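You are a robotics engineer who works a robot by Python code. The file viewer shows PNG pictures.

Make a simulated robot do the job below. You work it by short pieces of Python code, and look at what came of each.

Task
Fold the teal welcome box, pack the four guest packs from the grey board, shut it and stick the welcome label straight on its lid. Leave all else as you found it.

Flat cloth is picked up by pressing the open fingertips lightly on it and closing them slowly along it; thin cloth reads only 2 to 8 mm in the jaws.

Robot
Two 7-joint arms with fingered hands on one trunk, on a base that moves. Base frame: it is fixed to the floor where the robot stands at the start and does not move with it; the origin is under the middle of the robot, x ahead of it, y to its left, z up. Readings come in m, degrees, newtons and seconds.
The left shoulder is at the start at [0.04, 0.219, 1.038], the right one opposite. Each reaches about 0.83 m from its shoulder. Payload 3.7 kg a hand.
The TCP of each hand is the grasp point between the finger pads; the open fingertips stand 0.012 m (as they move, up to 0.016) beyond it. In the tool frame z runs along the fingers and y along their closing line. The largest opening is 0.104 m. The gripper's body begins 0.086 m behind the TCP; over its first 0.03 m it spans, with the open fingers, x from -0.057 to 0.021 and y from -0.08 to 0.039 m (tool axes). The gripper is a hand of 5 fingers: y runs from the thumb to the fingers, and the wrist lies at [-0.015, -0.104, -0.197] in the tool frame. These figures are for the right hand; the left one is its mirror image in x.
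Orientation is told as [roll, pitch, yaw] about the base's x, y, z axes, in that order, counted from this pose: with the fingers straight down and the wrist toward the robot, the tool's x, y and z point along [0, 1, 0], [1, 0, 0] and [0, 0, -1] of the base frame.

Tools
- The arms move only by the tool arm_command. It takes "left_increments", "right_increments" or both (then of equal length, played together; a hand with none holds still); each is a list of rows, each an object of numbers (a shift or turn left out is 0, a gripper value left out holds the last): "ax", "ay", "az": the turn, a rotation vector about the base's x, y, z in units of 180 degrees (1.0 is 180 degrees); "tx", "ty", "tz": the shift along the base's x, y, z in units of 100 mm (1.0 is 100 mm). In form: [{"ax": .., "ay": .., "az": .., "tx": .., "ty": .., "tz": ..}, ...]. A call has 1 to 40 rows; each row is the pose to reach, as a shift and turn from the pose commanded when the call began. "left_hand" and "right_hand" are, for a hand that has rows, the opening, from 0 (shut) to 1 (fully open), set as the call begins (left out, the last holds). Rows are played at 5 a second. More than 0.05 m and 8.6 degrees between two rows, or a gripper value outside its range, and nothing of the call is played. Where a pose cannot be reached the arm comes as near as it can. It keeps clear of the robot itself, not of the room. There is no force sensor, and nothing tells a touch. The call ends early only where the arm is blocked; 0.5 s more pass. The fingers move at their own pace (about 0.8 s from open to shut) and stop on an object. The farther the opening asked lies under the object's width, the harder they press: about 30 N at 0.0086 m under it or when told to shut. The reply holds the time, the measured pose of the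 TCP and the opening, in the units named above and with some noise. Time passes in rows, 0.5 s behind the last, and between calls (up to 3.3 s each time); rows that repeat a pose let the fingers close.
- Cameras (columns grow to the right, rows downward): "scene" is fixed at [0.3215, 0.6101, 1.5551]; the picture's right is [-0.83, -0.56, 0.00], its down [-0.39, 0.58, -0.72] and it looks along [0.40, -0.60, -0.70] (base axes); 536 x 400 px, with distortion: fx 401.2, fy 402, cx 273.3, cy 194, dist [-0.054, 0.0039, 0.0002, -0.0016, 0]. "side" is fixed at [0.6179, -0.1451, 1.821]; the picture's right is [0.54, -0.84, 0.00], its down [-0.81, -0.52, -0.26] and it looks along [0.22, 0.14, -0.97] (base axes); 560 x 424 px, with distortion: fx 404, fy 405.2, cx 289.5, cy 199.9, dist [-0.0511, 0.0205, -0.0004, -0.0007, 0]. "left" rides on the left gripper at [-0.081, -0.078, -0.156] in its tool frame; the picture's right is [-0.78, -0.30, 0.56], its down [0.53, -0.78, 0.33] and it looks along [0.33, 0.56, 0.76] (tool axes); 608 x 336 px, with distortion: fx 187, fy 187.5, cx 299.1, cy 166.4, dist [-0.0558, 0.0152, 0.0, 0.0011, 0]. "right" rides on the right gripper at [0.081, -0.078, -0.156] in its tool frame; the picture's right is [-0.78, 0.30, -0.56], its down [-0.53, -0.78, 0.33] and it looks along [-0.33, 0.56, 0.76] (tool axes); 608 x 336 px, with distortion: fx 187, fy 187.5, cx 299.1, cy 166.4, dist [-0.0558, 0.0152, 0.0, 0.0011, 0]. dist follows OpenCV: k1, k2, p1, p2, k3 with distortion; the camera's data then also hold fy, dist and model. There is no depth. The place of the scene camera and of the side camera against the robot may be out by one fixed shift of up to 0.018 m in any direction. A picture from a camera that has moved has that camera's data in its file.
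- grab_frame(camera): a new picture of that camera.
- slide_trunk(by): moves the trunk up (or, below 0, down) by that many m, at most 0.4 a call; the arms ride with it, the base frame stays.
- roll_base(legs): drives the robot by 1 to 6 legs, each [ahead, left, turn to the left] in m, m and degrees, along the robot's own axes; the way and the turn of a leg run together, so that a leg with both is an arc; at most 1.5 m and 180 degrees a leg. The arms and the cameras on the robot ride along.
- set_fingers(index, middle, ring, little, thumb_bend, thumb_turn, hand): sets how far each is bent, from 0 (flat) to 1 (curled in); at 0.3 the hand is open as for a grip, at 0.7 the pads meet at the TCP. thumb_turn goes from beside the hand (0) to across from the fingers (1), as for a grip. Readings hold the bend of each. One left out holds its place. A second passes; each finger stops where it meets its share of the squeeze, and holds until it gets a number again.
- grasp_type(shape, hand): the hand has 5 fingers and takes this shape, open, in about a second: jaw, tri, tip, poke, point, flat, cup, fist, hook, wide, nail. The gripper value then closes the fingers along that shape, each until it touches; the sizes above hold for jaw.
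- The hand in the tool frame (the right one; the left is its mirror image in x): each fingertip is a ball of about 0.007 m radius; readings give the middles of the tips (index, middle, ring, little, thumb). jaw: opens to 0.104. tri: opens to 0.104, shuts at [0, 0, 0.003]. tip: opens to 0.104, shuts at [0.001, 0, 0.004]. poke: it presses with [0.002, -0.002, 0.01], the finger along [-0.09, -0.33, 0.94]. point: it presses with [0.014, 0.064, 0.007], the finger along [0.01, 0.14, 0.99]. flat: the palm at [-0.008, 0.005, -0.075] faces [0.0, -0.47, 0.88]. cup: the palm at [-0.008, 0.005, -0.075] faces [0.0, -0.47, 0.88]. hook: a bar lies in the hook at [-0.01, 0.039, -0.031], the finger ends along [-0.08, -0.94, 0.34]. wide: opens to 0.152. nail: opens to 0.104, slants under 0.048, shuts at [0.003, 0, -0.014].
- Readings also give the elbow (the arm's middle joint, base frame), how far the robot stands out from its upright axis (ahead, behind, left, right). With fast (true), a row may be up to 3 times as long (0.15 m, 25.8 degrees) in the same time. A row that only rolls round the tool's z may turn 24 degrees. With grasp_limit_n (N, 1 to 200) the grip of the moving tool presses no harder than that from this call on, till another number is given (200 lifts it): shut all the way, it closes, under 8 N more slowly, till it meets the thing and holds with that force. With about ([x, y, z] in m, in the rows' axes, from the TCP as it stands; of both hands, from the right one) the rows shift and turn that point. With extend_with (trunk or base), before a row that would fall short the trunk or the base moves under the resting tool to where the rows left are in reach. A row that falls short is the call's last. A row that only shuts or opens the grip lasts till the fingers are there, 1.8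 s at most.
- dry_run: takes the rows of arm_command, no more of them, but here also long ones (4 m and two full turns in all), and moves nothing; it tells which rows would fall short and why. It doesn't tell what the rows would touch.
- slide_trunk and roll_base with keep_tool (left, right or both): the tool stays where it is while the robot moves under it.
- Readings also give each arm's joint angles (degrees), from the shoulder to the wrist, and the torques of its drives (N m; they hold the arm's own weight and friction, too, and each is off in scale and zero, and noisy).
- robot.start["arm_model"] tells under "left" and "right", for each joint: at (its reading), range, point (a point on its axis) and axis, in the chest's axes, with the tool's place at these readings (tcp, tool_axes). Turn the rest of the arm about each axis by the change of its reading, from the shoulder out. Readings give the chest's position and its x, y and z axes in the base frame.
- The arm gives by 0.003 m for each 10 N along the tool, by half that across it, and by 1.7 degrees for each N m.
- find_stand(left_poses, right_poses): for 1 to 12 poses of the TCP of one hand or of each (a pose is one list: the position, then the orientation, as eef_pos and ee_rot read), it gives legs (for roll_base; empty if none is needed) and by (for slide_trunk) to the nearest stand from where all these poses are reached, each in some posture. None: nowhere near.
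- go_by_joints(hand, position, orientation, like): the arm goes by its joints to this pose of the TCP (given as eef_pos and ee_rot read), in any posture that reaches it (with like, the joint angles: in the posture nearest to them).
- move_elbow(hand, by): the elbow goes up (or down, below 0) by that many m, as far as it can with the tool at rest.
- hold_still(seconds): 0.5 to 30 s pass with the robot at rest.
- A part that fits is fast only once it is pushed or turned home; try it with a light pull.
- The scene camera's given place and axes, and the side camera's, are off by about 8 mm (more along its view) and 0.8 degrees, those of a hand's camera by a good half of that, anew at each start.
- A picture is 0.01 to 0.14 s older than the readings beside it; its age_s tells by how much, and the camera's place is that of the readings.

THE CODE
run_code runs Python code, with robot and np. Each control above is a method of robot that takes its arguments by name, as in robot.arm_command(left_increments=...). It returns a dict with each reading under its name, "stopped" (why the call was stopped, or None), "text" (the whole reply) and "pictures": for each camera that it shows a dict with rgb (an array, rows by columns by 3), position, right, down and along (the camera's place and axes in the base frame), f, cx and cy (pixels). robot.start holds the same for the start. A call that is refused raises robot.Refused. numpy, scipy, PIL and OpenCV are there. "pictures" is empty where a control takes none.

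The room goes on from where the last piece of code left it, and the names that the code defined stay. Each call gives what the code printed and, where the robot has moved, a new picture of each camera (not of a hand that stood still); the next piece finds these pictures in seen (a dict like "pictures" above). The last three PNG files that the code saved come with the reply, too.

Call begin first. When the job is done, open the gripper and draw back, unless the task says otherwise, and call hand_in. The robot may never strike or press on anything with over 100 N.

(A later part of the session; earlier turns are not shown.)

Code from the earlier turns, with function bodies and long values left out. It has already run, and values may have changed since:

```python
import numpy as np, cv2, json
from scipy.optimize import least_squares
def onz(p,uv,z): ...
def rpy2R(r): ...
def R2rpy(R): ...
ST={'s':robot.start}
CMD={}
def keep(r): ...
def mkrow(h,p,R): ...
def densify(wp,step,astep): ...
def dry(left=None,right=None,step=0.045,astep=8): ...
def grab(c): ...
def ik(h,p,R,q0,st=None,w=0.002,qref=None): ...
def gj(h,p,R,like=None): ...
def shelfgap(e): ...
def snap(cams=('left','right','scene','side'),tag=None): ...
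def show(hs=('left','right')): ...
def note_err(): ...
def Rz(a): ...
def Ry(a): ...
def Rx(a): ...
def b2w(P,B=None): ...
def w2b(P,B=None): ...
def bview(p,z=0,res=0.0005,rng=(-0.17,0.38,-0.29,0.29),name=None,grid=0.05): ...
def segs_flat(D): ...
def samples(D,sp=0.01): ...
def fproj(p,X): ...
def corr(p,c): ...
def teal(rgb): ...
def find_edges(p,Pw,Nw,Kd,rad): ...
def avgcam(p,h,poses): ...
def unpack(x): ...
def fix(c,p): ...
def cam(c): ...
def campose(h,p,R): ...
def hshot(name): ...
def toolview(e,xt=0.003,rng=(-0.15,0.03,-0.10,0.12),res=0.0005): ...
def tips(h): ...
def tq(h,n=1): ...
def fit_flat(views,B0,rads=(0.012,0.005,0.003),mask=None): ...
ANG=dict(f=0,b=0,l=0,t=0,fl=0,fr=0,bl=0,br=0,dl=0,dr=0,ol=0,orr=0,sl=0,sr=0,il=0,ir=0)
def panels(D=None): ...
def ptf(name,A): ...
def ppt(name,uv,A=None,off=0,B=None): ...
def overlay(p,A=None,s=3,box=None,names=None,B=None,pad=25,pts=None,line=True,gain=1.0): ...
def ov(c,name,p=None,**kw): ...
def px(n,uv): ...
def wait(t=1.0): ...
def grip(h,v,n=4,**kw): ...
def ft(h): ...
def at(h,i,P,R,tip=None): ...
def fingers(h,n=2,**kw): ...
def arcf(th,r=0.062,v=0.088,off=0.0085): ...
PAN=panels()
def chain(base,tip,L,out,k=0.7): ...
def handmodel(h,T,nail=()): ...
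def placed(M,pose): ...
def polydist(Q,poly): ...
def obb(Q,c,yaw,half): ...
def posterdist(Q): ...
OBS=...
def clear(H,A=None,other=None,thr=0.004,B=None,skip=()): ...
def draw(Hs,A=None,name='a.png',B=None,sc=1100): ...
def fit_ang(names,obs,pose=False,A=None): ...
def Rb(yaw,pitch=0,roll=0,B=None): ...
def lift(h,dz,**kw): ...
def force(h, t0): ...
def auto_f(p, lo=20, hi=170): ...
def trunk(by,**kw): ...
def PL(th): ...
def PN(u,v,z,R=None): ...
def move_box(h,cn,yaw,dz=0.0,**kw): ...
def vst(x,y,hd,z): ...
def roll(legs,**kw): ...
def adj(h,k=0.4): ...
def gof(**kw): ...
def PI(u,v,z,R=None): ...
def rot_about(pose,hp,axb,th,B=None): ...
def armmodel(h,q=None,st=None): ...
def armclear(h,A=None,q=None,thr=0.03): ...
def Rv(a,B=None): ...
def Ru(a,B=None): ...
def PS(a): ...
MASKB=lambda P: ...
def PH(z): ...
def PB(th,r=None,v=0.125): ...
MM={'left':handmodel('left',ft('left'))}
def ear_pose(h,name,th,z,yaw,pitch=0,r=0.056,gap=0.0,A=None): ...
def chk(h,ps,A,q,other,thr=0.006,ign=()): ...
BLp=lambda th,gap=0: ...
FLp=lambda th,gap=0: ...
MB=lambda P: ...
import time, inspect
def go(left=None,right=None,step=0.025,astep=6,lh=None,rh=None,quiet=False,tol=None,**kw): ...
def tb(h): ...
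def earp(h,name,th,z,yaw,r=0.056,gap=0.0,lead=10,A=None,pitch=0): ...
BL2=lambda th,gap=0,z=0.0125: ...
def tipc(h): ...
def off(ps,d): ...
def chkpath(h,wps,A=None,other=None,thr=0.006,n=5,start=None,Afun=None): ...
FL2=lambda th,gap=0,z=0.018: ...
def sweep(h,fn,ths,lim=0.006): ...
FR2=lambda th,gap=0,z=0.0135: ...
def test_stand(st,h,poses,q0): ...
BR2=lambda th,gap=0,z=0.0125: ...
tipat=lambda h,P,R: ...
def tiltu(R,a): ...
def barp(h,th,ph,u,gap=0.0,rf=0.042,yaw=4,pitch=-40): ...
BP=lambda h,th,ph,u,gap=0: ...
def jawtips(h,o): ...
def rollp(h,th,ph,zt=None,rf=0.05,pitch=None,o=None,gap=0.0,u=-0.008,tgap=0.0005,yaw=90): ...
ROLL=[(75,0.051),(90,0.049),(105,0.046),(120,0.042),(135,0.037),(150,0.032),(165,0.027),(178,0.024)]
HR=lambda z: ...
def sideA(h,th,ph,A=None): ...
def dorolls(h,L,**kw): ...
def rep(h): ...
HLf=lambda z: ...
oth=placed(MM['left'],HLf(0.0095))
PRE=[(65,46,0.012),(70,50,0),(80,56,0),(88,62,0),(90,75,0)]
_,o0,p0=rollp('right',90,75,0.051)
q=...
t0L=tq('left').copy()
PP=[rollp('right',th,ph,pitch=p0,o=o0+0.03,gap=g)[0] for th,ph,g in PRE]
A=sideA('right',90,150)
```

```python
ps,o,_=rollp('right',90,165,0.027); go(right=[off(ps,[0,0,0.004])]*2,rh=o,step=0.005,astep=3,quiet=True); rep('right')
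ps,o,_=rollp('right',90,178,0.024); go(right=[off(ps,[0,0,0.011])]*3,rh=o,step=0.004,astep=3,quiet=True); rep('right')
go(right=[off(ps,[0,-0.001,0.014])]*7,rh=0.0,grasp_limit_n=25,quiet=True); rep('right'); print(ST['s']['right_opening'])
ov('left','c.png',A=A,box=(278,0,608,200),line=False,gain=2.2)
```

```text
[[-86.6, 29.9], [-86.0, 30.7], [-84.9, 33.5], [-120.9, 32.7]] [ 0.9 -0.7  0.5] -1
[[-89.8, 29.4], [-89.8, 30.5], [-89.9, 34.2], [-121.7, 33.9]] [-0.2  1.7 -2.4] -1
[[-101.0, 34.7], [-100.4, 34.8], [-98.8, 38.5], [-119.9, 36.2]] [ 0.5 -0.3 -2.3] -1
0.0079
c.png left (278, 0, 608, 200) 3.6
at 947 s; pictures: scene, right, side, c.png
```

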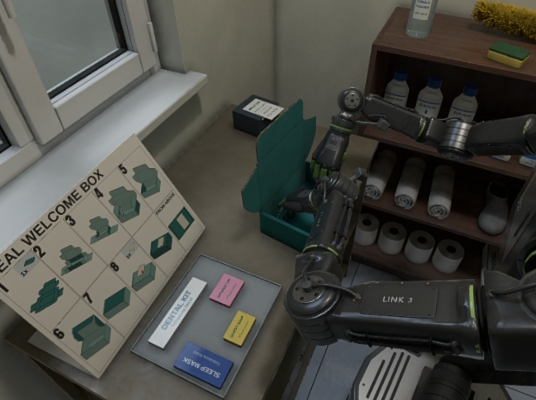

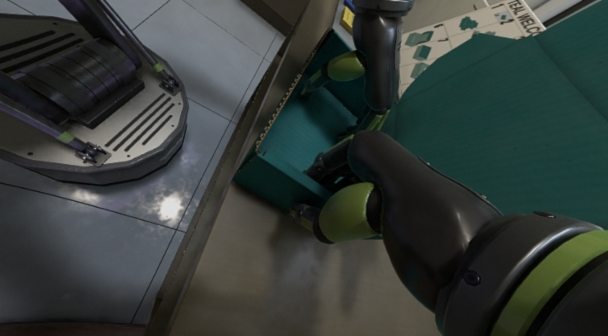

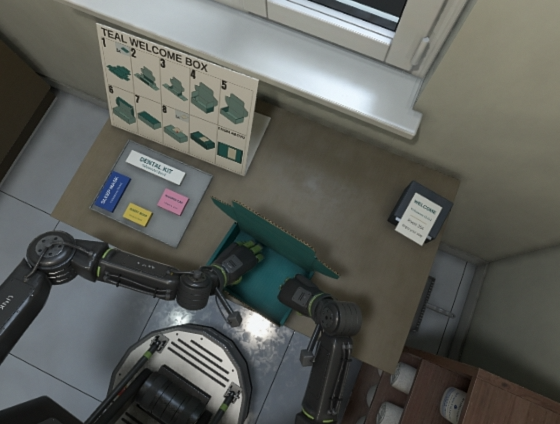

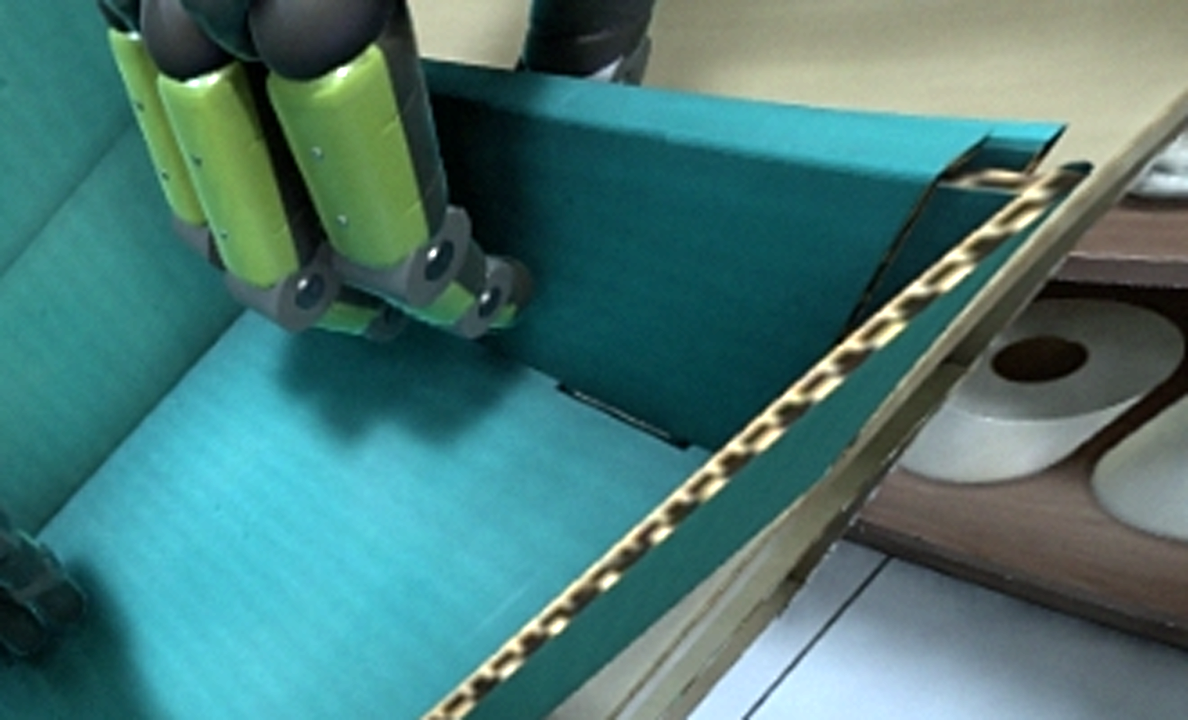

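```python
for dz in (-0.005,-0.005,-0.003):
    go(right=[off(CMD['right'],[0,0,dz])]*2,step=0.003,quiet=True,tol=0.016); rep('right')
go(right=[off(CMD['right'],[0,0,0.006])]*2,step=0.003,quiet=True)
grip('right',0.35,5); rep('right')
ANG.update(orr=89,sr=90,ir=91,fr=90,br=90)
gof(right=[off(CMD['right'],[0,0,0.08]),(b2w([-0.07,-0.17,0.15]),Rb(55,-5))],grasp_limit_n=200,step=0.015,quiet=True)
ov('left','c.png',box=(278,0,608,200),line=False,gain=2.2)
go(left=HLf(0.02),step=0.008,quiet=True); adj('left')
gof(left=[HLf(0.12),(np.array([0.56,0.22,0.96]),rpy2R([0,-5,-5]))])
ov('side','b.png'); ov('right','a.png')
```

```text
[[-102.2, 31.9], [-100.7, 33.0], [-100.5, 36.5], [-120.5, 33.5]] [ 1.3 -0.6  0.3] -1
[[-102.4, 30.5], [-100.8, 31.6], [-100.6, 35.2], [-120.7, 32.1]] [ 1.3 -0.8  3.9] -1
[[-102.2, 30.3], [-100.7, 31.4], [-100.4, 35.0], [-120.5, 31.9]] [ 1.6 -0.6  6.7] -1
[[-85.2, 27.1], [-85.7, 28.0], [-84.4, 31.3], [-136.8, 30.5]] [-0.1  0.6 -0.7] -1
c.png left (278, 0, 608, 200) 3.6
left [0.56   0.2198 0.9585] [ 0.  -4.9 -5. ] err mm [ 0.  -0.2 -1.5] deg [ 0.   0.1 -0. ] open 0.0696 
   q [74.6, 57.9, -70.1, 133.8, 50.1, -83.5, 66.6] elbow [0.3343, 0.5176, 1.0942] 
b.png side (175, 171, 365, 352) 5.5
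a.png right (199, 0, 473, 218) 4.4
at 959 s; pictures: scene, right, left, side, c.png, b.png, a.png
```

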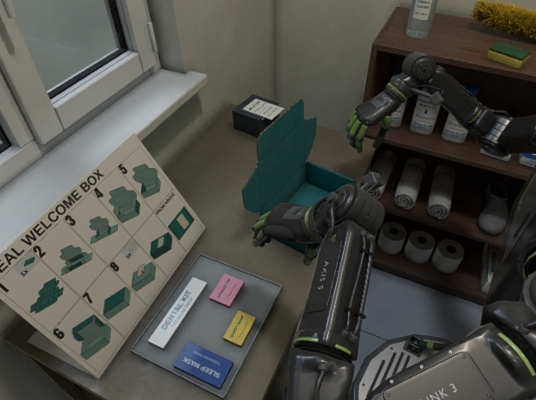

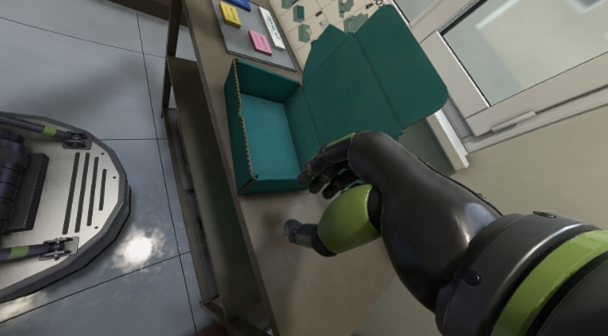

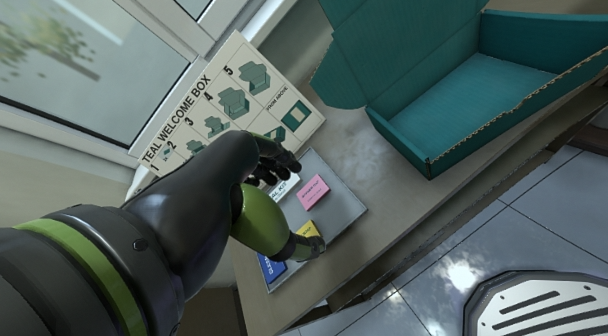

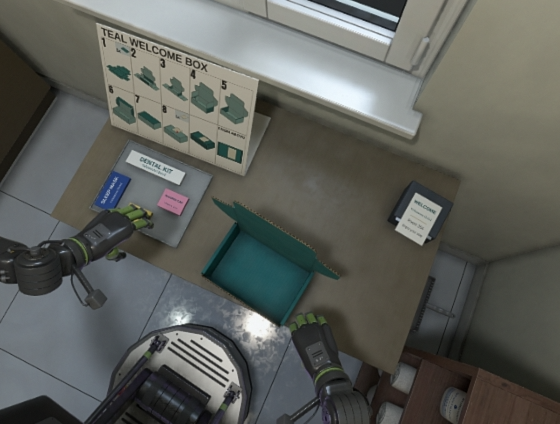

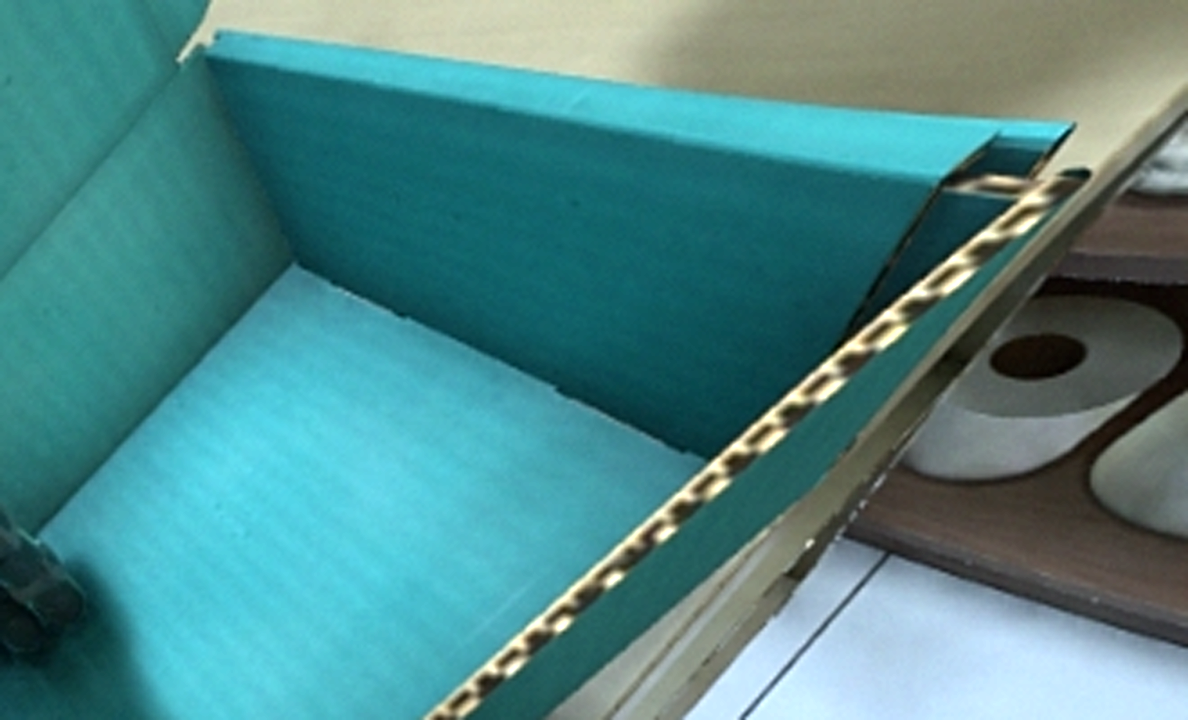

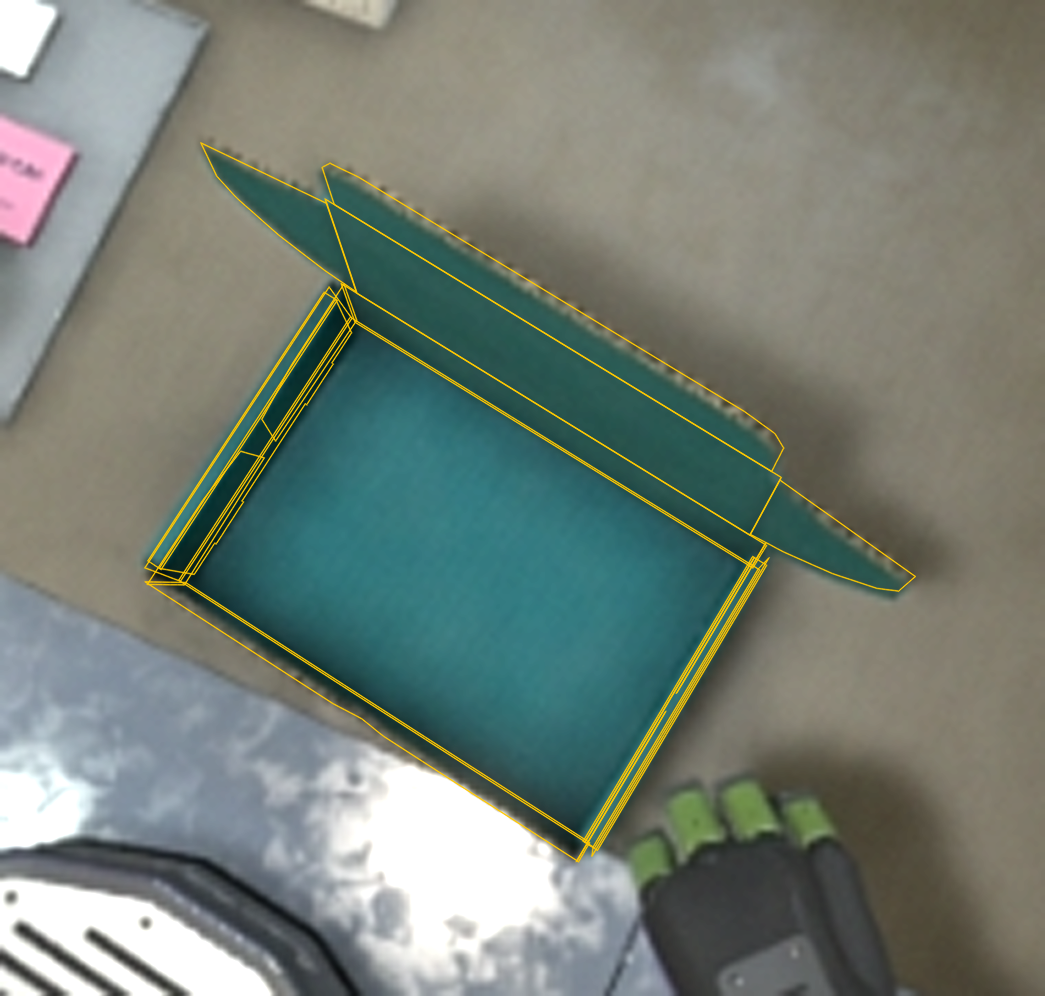

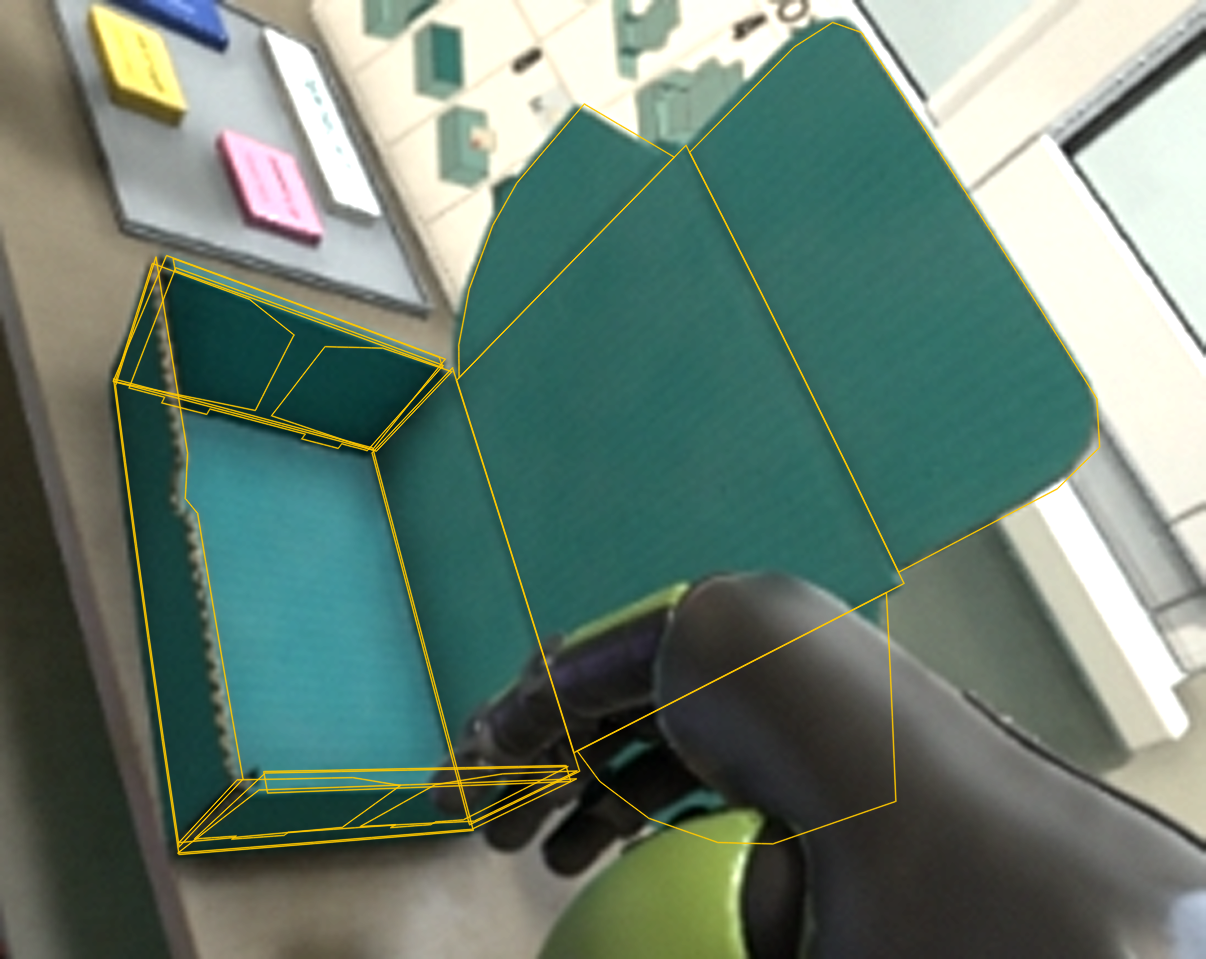

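```python
gof(left=(np.array([0.50,0.50,0.99]),rpy2R([0,0,-30])))
ov('side','a.png',box=(85,130,220,255),line=False,gain=1.1); ov('scene','b.png',box=(125,245,290,400),line=False,gain=1.2); ov('left','c.png',box=(260,60,460,260),line=False,gain=1.1)
```

```text
left [0.5    0.499  0.9881] [ -0.1  -0.2 -30. ] err mm [ 0.  -1.  -1.9] deg [-0.2 -0.1 -0. ] open 0.0696 
   q [71.1, 99.6, -64.0, 104.5, 112.0, -62.9, -28.8] elbow [0.1252, 0.566, 1.151] 
a.png side (85, 130, 220, 255) 8
b.png scene (125, 245, 290, 400) 6.5
c.png left (260, 60, 460, 260) 5.0
at 963 s; pictures: scene, left, side, a.png, b.png, c.png
```

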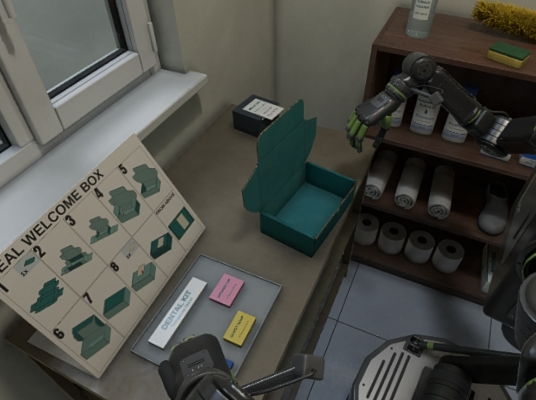

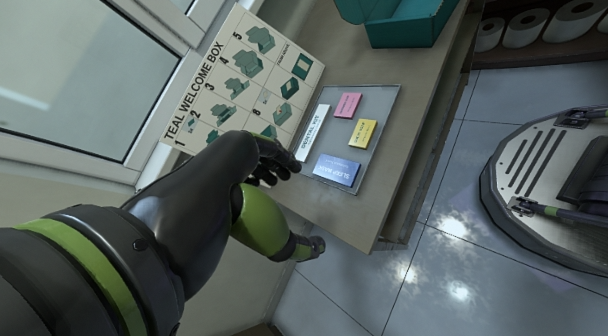

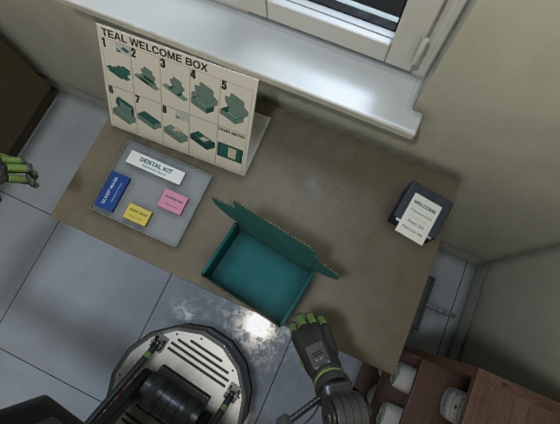

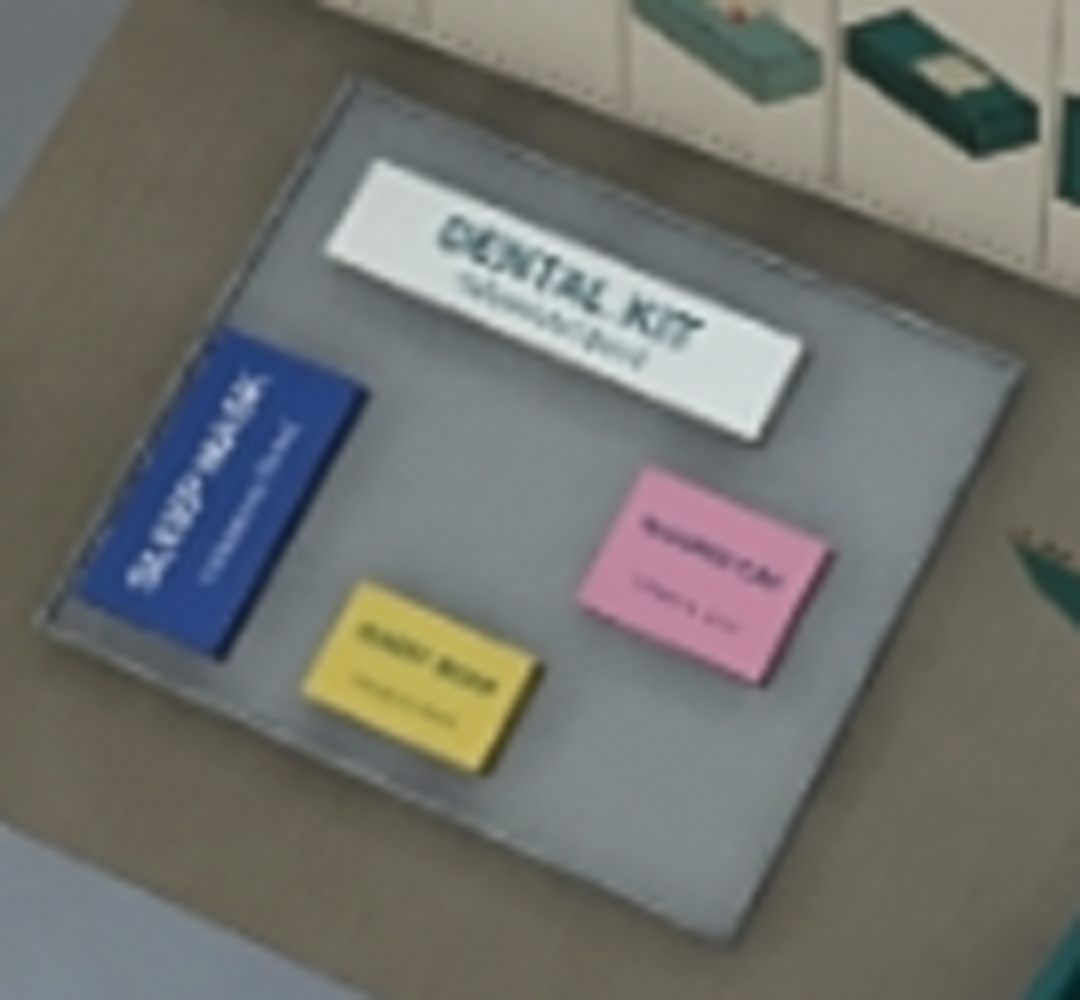

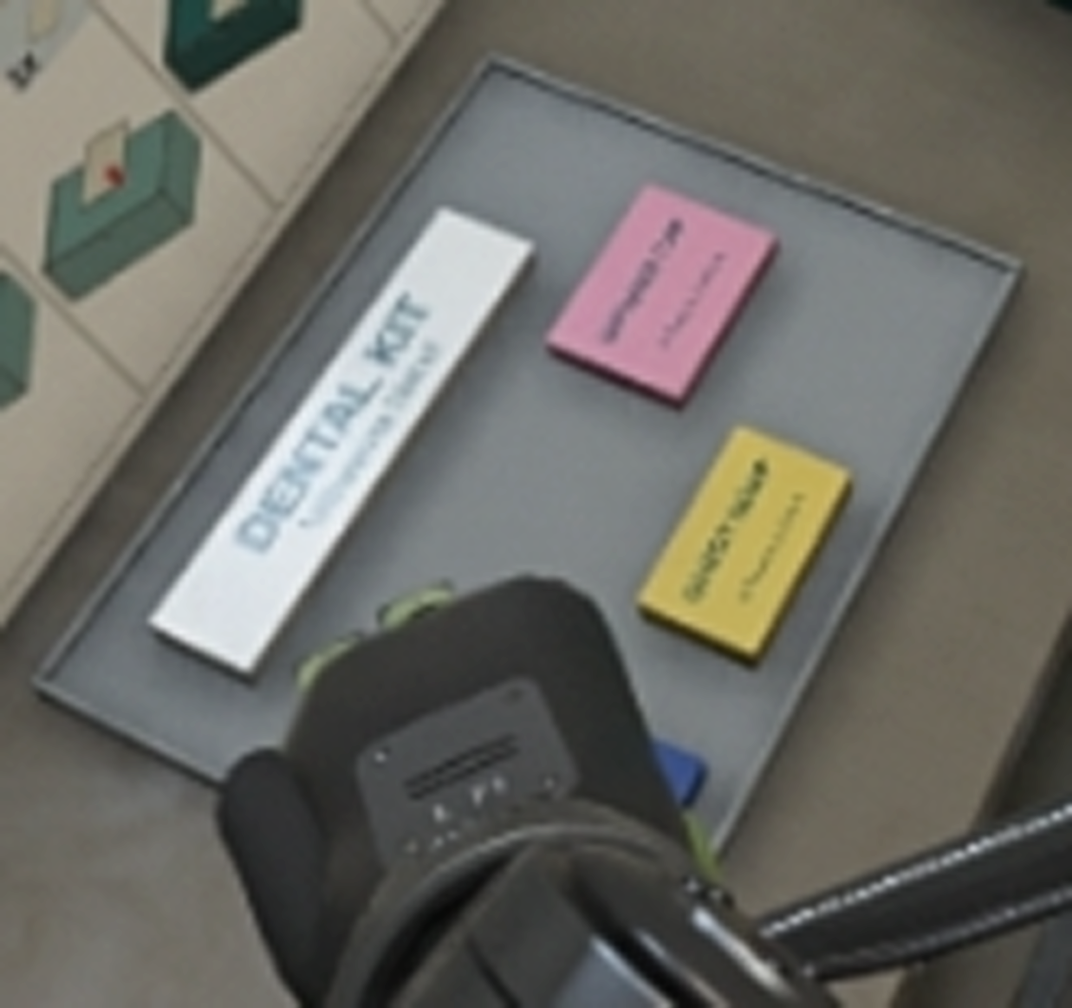

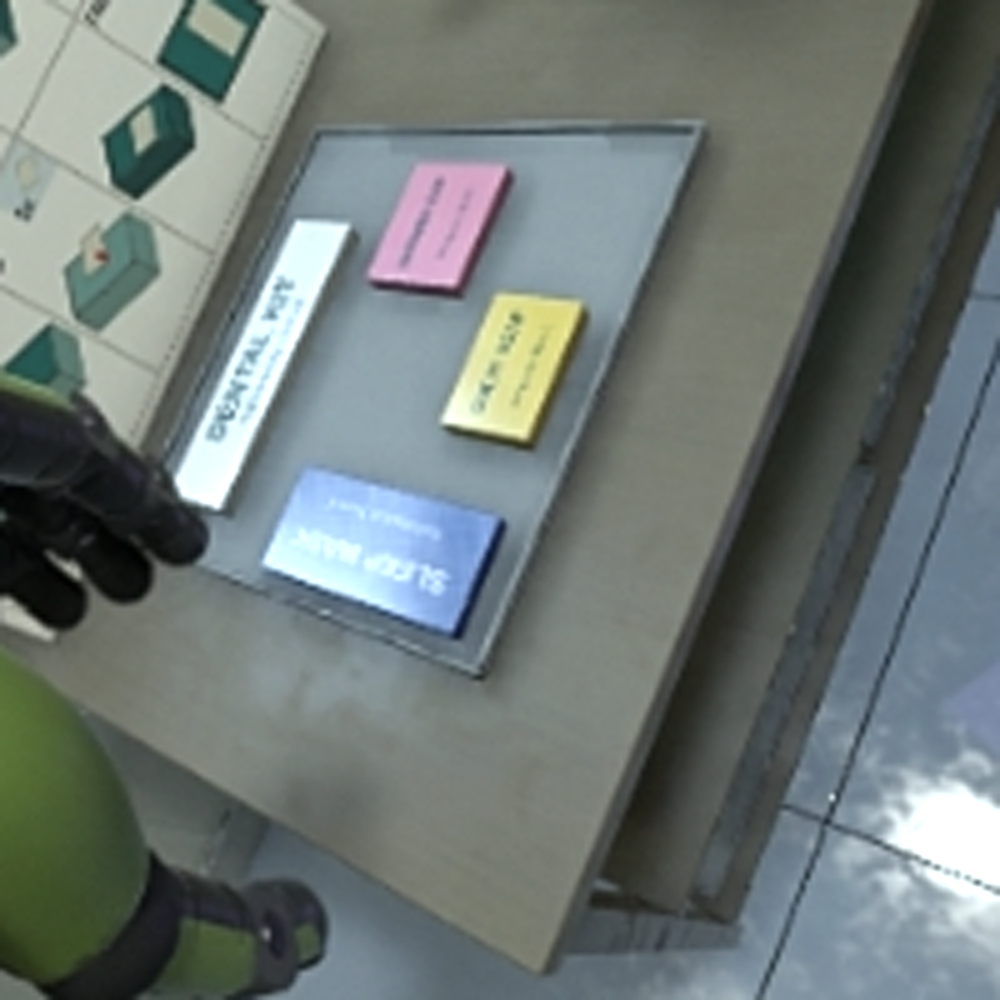

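```python
CL={'dental':[dict(a=(378,159),b=(149,622)),dict(a=(806,341),b=(442,208),c=(297,222)),dict(a=(757,440),b=(535,243),c=(350,223)),dict(a=(323,256),b=(247,670),c=(218,508))],
'pink':[dict(a=(648,464),b=(548,341),c=(369,280)),dict(a=(829,546),b=(650,184),c=(417,163)),dict(a=(760,683),b=(778,236),c=(509,165)),dict(a=(578,601),b=(680,397),c=(458,285))],
'yellow':[dict(a=(360,580),b=(639,603),c=(443,424)),dict(a=(539,659),b=(737,425),c=(497,294)),dict(a=(479,771),b=(851,470),c=(583,301)),dict(a=(301,691),b=(753,652),c=(528,438))],
'blue':[dict(a=(222,326),c=(263,563)),dict(a=(361,386),c=(310,467)),dict(a=(214,655),c=(500,517)),dict(a=(77,595),c=(452,634))],
'tray':[dict(a=(354,76),b=(33,683)),dict(a=(1025,364),b=(490,55),c=(314,126)),dict(a=(731,946),b=(1024,264),c=(706,122)),dict(a=(34,627),c=(484,677))]}
def tri2(obs):
    X0=np.mean([onz(p,uv,0.78)[0] for p,uv in obs],0)
    s=least_squares(lambda X:np.concatenate([fproj(p,X[None])[0]-uv for p,uv in obs]),X0,x_scale=1e-3); return s.x,np.abs(s.fun).max()
PK={}
for k,cs in CL.items():
    r_=[tri2([px(n,uv) for n,uv in c.items()]) for c in cs]; X=np.array([a for a,b in r_])
    eu=(X[0]+X[1]-X[2]-X[3])/2; ev=(X[0]+X[3]-X[1]-X[2])/2
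    lu,lv=np.linalg.norm(eu[:2]),np.linalg.norm(ev[:2]); yw=np.degrees((np.arctan2(eu[1],eu[0])*lu**2+np.arctan2(-ev[0],ev[1])*lv**2)/(lu**2+lv**2))
    PK[k]=dict(c=X.mean(0),lu=lu,lv=lv,yaw=yw); print(k,X.mean(0).round(4),'du %.4f dv %.4f yaw %.1f'%(lu,lv,yw),'z',X[:,2].round(4),'res',np.round([b for a,b in r_],1))
```

```text
dental [0.7319 0.3691 0.7793] du 0.0371 dv 0.1667 yaw 9.9 z [0.7813 0.7767 0.7777 0.7814] res [0.2 1.4 1.4 1.7]
pink [0.6813 0.2713 0.7751] du 0.0507 dv 0.0687 yaw 9.7 z [0.7749 0.7755 0.7743 0.7754] res [1.6 1.2 1.2 1.2]
yellow [0.6019 0.329  0.7781] du 0.0407 dv 0.0673 yaw 10.3 z [0.7786 0.7765 0.7778 0.7795] res [1.8 1.5 1.5 1.7]
blue [0.6152 0.4306 0.7724] du 0.1016 dv 0.0535 yaw 9.7 z [0.7753 0.7712 0.7716 0.7715] res [0.4 0.3 0.6 0.7]
tray [0.6716 0.3401 0.7678] du 0.2158 dv 0.2664 yaw 9.2 z [0.7715 0.7689 0.7668 0.7639] res [0.3 1.  1.2 0.3]
at 963 s; pictures: none, as the robot has not moved
```

```python
for k,cs in CL.items():
    r_=[tri2([px(n,uv) for n,uv in c.items() if n!='c']) for c in cs if 'b' in c]
    if r_: print(k,[(a.round(4).tolist(),round(b,1)) for a,b in r_])
keep(robot.grasp_type(shape='tri',hand='left')); wait(1.0); grip('left',0.6,5); print(ft('left').round(4))
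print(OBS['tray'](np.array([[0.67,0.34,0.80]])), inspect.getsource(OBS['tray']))
```

```text
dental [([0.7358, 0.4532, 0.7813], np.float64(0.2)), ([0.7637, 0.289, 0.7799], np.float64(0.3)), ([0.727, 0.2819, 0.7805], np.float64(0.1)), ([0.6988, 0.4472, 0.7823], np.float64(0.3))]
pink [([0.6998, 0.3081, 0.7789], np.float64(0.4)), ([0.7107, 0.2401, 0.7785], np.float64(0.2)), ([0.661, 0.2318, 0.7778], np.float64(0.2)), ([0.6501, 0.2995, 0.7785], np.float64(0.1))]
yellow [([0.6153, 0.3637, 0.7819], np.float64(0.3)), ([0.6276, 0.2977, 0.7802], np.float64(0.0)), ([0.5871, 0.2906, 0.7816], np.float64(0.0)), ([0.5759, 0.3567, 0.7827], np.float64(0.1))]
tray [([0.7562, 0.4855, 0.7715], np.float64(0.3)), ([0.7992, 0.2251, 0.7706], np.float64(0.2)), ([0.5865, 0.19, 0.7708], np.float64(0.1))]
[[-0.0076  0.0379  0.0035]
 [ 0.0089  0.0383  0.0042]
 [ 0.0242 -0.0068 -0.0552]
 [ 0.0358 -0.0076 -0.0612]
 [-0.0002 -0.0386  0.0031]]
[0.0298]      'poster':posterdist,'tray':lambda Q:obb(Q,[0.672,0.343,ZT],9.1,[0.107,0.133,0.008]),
at 967 s; pictures: scene, left, side
```

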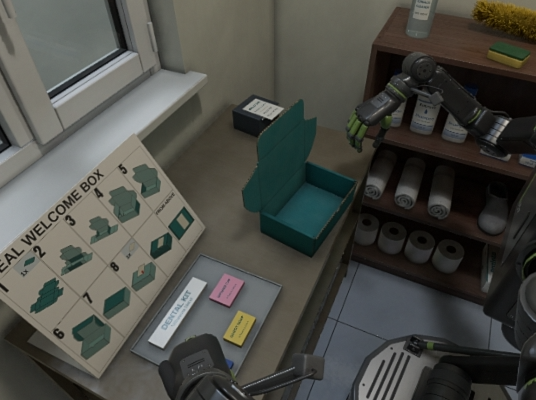

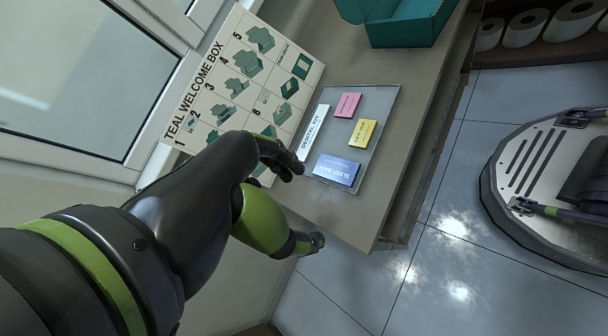

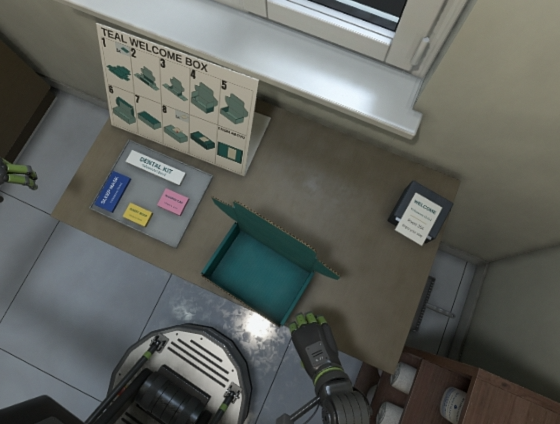

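```python
PK['dental']['c']=np.array([0.7313,0.3678,0.781]); PK['pink']['c']=np.array([0.6804,0.2699,0.7784]); PK['yellow']['c']=np.array([0.6015,0.3272,0.7816])
TRI=ft('left').copy()
def tritips(o): T=TRI.copy(); T[[0,1],1]=0.007+0.052*o; T[4,1]=-0.007-0.052*o; return T
def gpose(k,z,yaw=None,d=(0,0)):
    yw=PK[k]['yaw']; c=PK[k]['c']; return (np.r_[c[:2]+(Rz(yw)@np.r_[d,0])[:2],z],rpy2R([0,0,yw+(yaw or 0)]))
MM['left']=handmodel('left',tritips(0.48))
W=[(np.array([0.62,0.42,0.93]),rpy2R([0,0,0])),gpose('dental',0.86),gpose('dental',0.7785)]
chkpath('left',W,thr=0.03)
MM['left']=handmodel('left',tritips(0.48))
for u in (0.0,0.005,0.01): print(u,chk('left',(b2w([u,0,0.014]),Rb(0)),ANG,np.array([58,14,-80,90,26,-72,70.]),None,thr=0.012))
gof(left=W[:2],lh=0.48); gof(left=gpose('dental',0.795),step=0.015,quiet=True)
ov('left','c.png',box=(200,100,420,300),line=False,gain=1.1); ov('side','a.png',box=(85,130,220,255),line=False,gain=1.1)
```

```text
0 [69, 75, -67, 106, 67, -62, 32] {} ik 0.0 
1 [69, 50, -71, 83, 51, -63, 45] {} ik 0.0 
2 [61, 47, -73, 77, 46, -53, 48] {'midT:tray': -2.9, 'idxT:table': 5.8, 'mid2:table': 11.0, 'midT:table': 5.1, 'thT:table': 6.2, 'idx2:tray': 7.1, 'idxT:tray': -2.2, 'mid2:tray': 3.1, 'thT:tray': -1.8, 'idx2:table': 15.1, 'th2:table': 22.9, 'idx2:poster': 29.2, 'idxT:poster': 29.2, 'mid1:poster': 25.4, 'mid2:poster': 24.0, 'midT:poster': 24.0, 'rng1:tray': 29.9, 'rng2:tray': 29.9, 'th2:tray': 14.9} ik 0.0 
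0.0 (array([ 60.0734,   2.7173, -80.5158,  79.5663,  23.43  , -81.7849,  76.0776]), {'idxT:base': 3.5, 'mid2:base': 8.7, 'midT:base': 2.8, 'thT:base': 3.9, 'mid1:b': 8.1, 'mid2:b': 8.1, 'idxT:table': 5.7, 'mid2:table': 10.9, 'midT:table': 5.0, 'thT:table': 6.1}, (np.float64(0.0), ''))
0.005 (array([ 60.3532,   2.4375, -80.3689,  78.3451,  23.7063, -81.0412,  75.5284]), {'idxT:base': 3.5, 'mid2:base': 8.7, 'midT:base': 2.8, 'thT:base': 3.9, 'mid1:b': 3.1, 'mid2:b': 3.1, 'idxT:table': 5.7, 'mid2:table': 10.9, 'midT:table': 5.0, 'thT:table': 6.1}, (np.float64(0.0), ''))
0.01 (array([ 60.633 ,   2.1417, -80.2233,  77.0985,  23.9841, -80.2921,  74.97  ]), {'idxT:base': 3.5, 'mid2:base': 8.7, 'midT:base': 2.8, 'thT:base': 3.9, 'idx1:b': 8.0, 'idx2:b': 8.0, 'mid1:b': -1.9, 'mid2:b': -1.9, 'midT:b': 10.4, 'idxT:table': 5.7, 'mid2:table': 10.9, 'midT:table': 5.0, 'thT:table': 6.1}, (np.float64(0.0), ''))
left [0.7351 0.3636 0.8623] [ 0.3 -0.1 10. ] err mm [ 3.8 -4.2  2.3] deg [ 0.3 -0.   0.1] open 0.0495 
   q [70.7, 50.3, -74.2, 83.2, 51.6, -61.8, 46.5] elbow [0.3644, 0.4888, 1.0677] 
c.png left (200, 100, 420, 300) 5.0
a.png side (85, 130, 220, 255) 8
at 971 s; pictures: scene, left, side, c.png, a.png
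```

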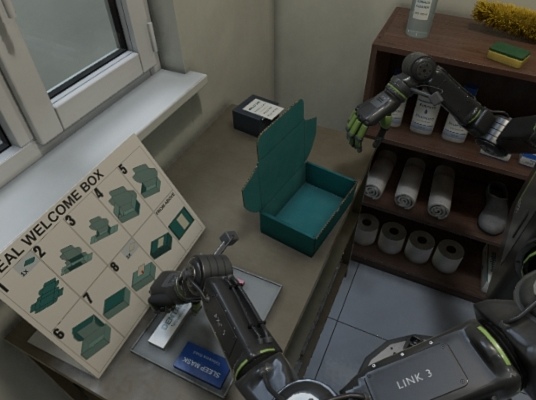

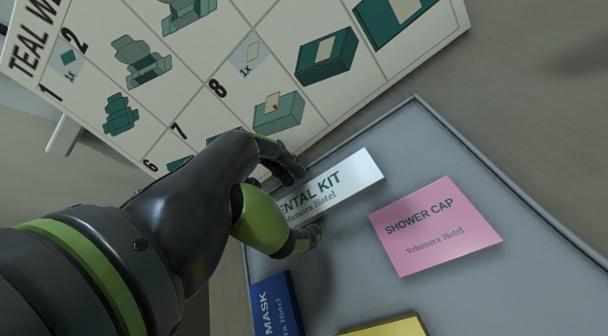

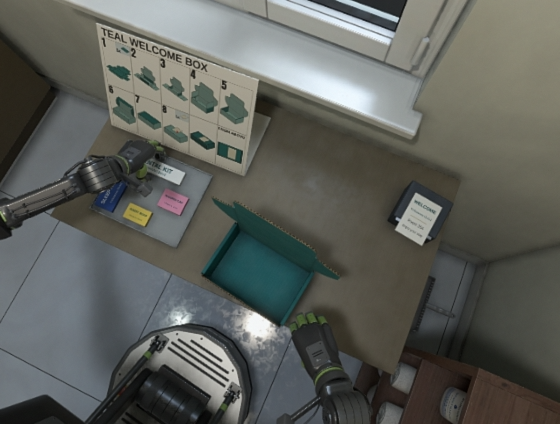

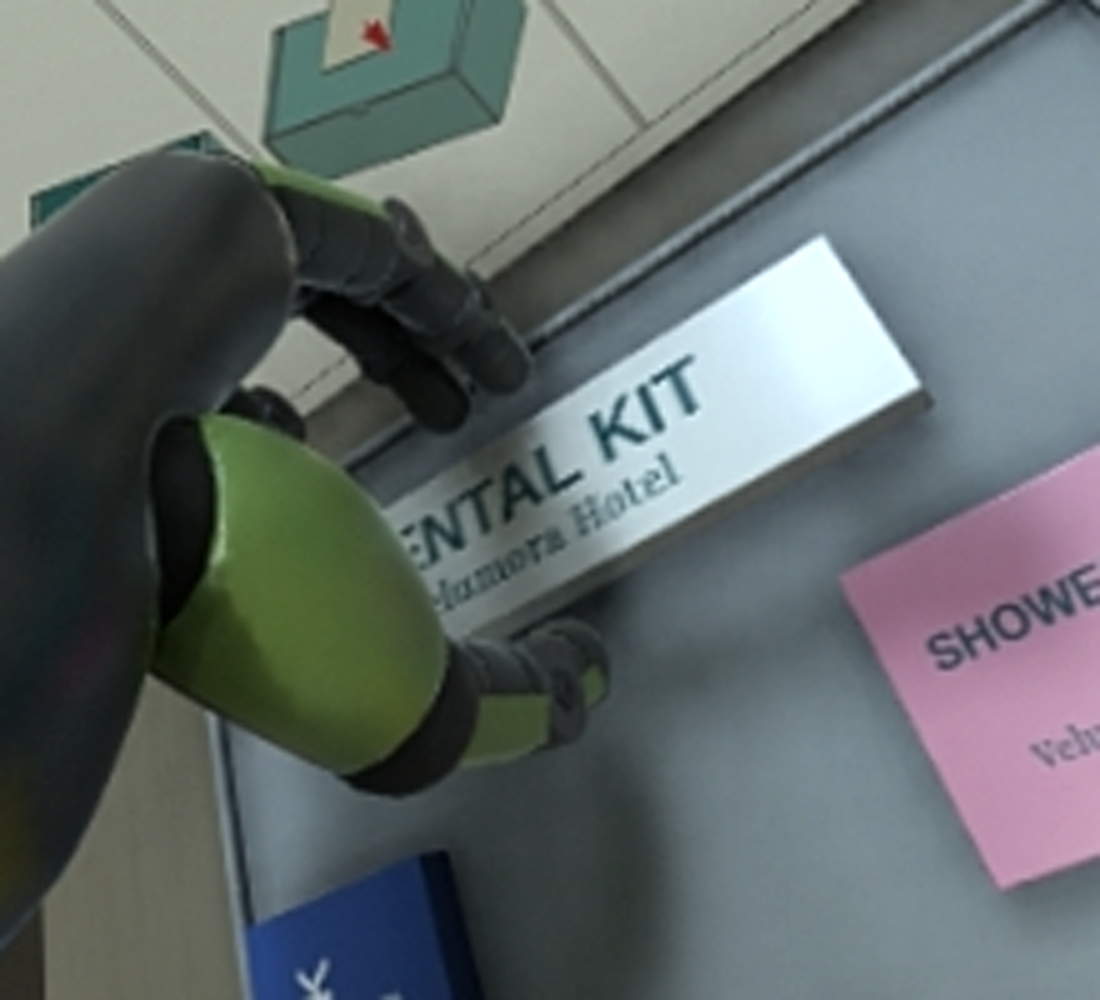

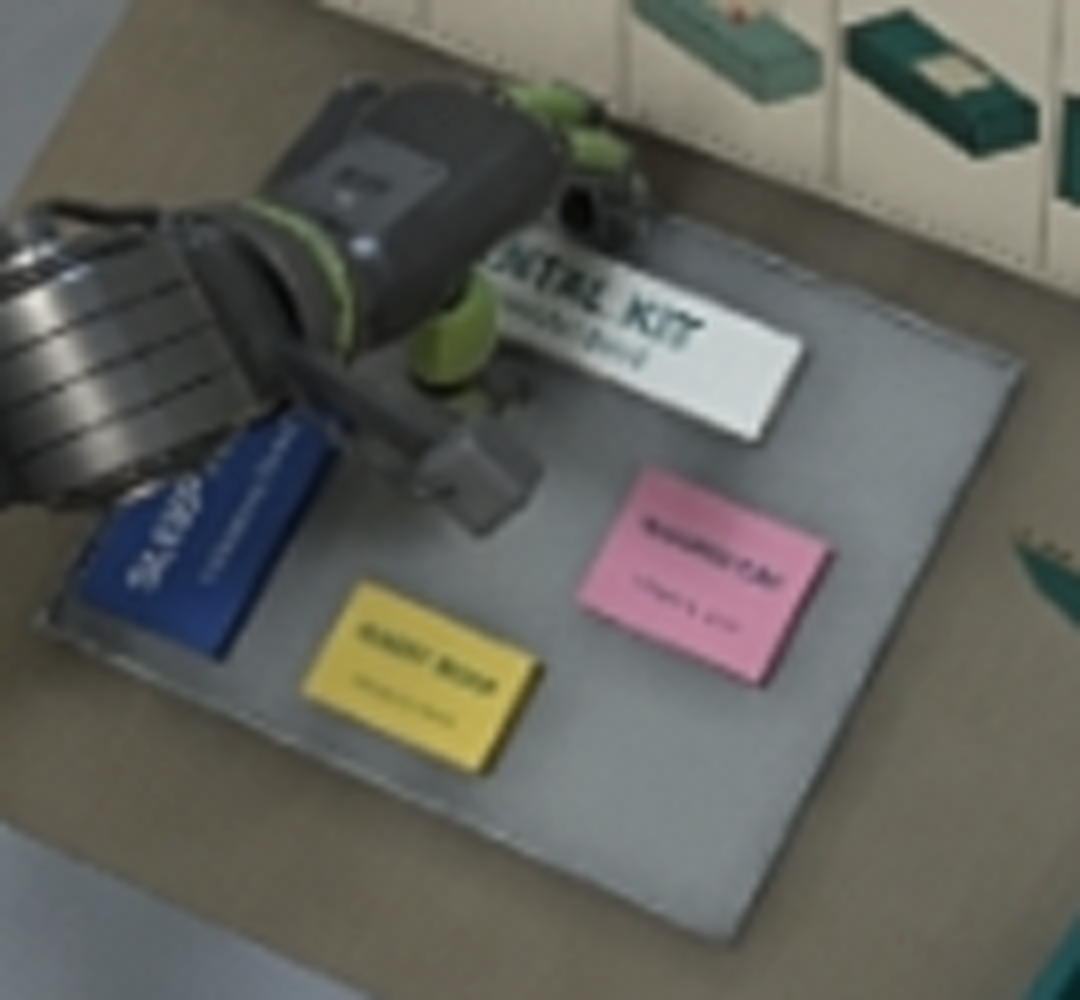

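```python
for uv,z,ref in [((823,236),0.7805,(0.7637,0.289)),((920,386),0.7805,(0.727,0.2819)),((840,578),0.7784,(0.6998,0.3081)),((1003,888),0.7784,(0.6501,0.2995))]:
    p,u_=px('c',uv); print(((onz(p,u_,z)[0][:2]-ref)*1000).round(1))
t0L=tq('left').copy()
go(left=gpose('dental',0.7785),step=0.006); print(force('left',t0L))
grip('left',0.0,10,grasp_limit_n=8); print(ST['s']['left_opening'],ft('left').round(4).tolist())
lift('left',0.03,step=0.008); print(ST['s']['left_opening'])
ov('left','c.png',box=(200,100,420,300),line=False,gain=1.1)
```

```text
[1.7 2.8]
[2.9 4.2]
[3.3 2.3]
[3.9 2.5]
left [0.7313 0.3694 0.7781] [ 0.3 -0.2 10. ] err mm [ 0.   1.6 -0.4] deg [ 0.3 -0.1  0.1] open 0.0497 
   q [62.1, 47.9, -75.2, 77.6, 45.5, -52.3, 48.9] elbow [0.3583, 0.4775, 1.0317] 
[-0.8  0.4 -0.6]
0.0331 [[-0.007, 0.0233, 0.0038], [0.0081, 0.0229, 0.0041], [0.0255, -0.006, -0.0651], [0.0369, -0.0059, -0.0705], [-0.0001, -0.025, 0.0026]]
0.0332
c.png left (200, 100, 420, 300) 5.0
at 977 s; pictures: scene, left, side, c.png
```

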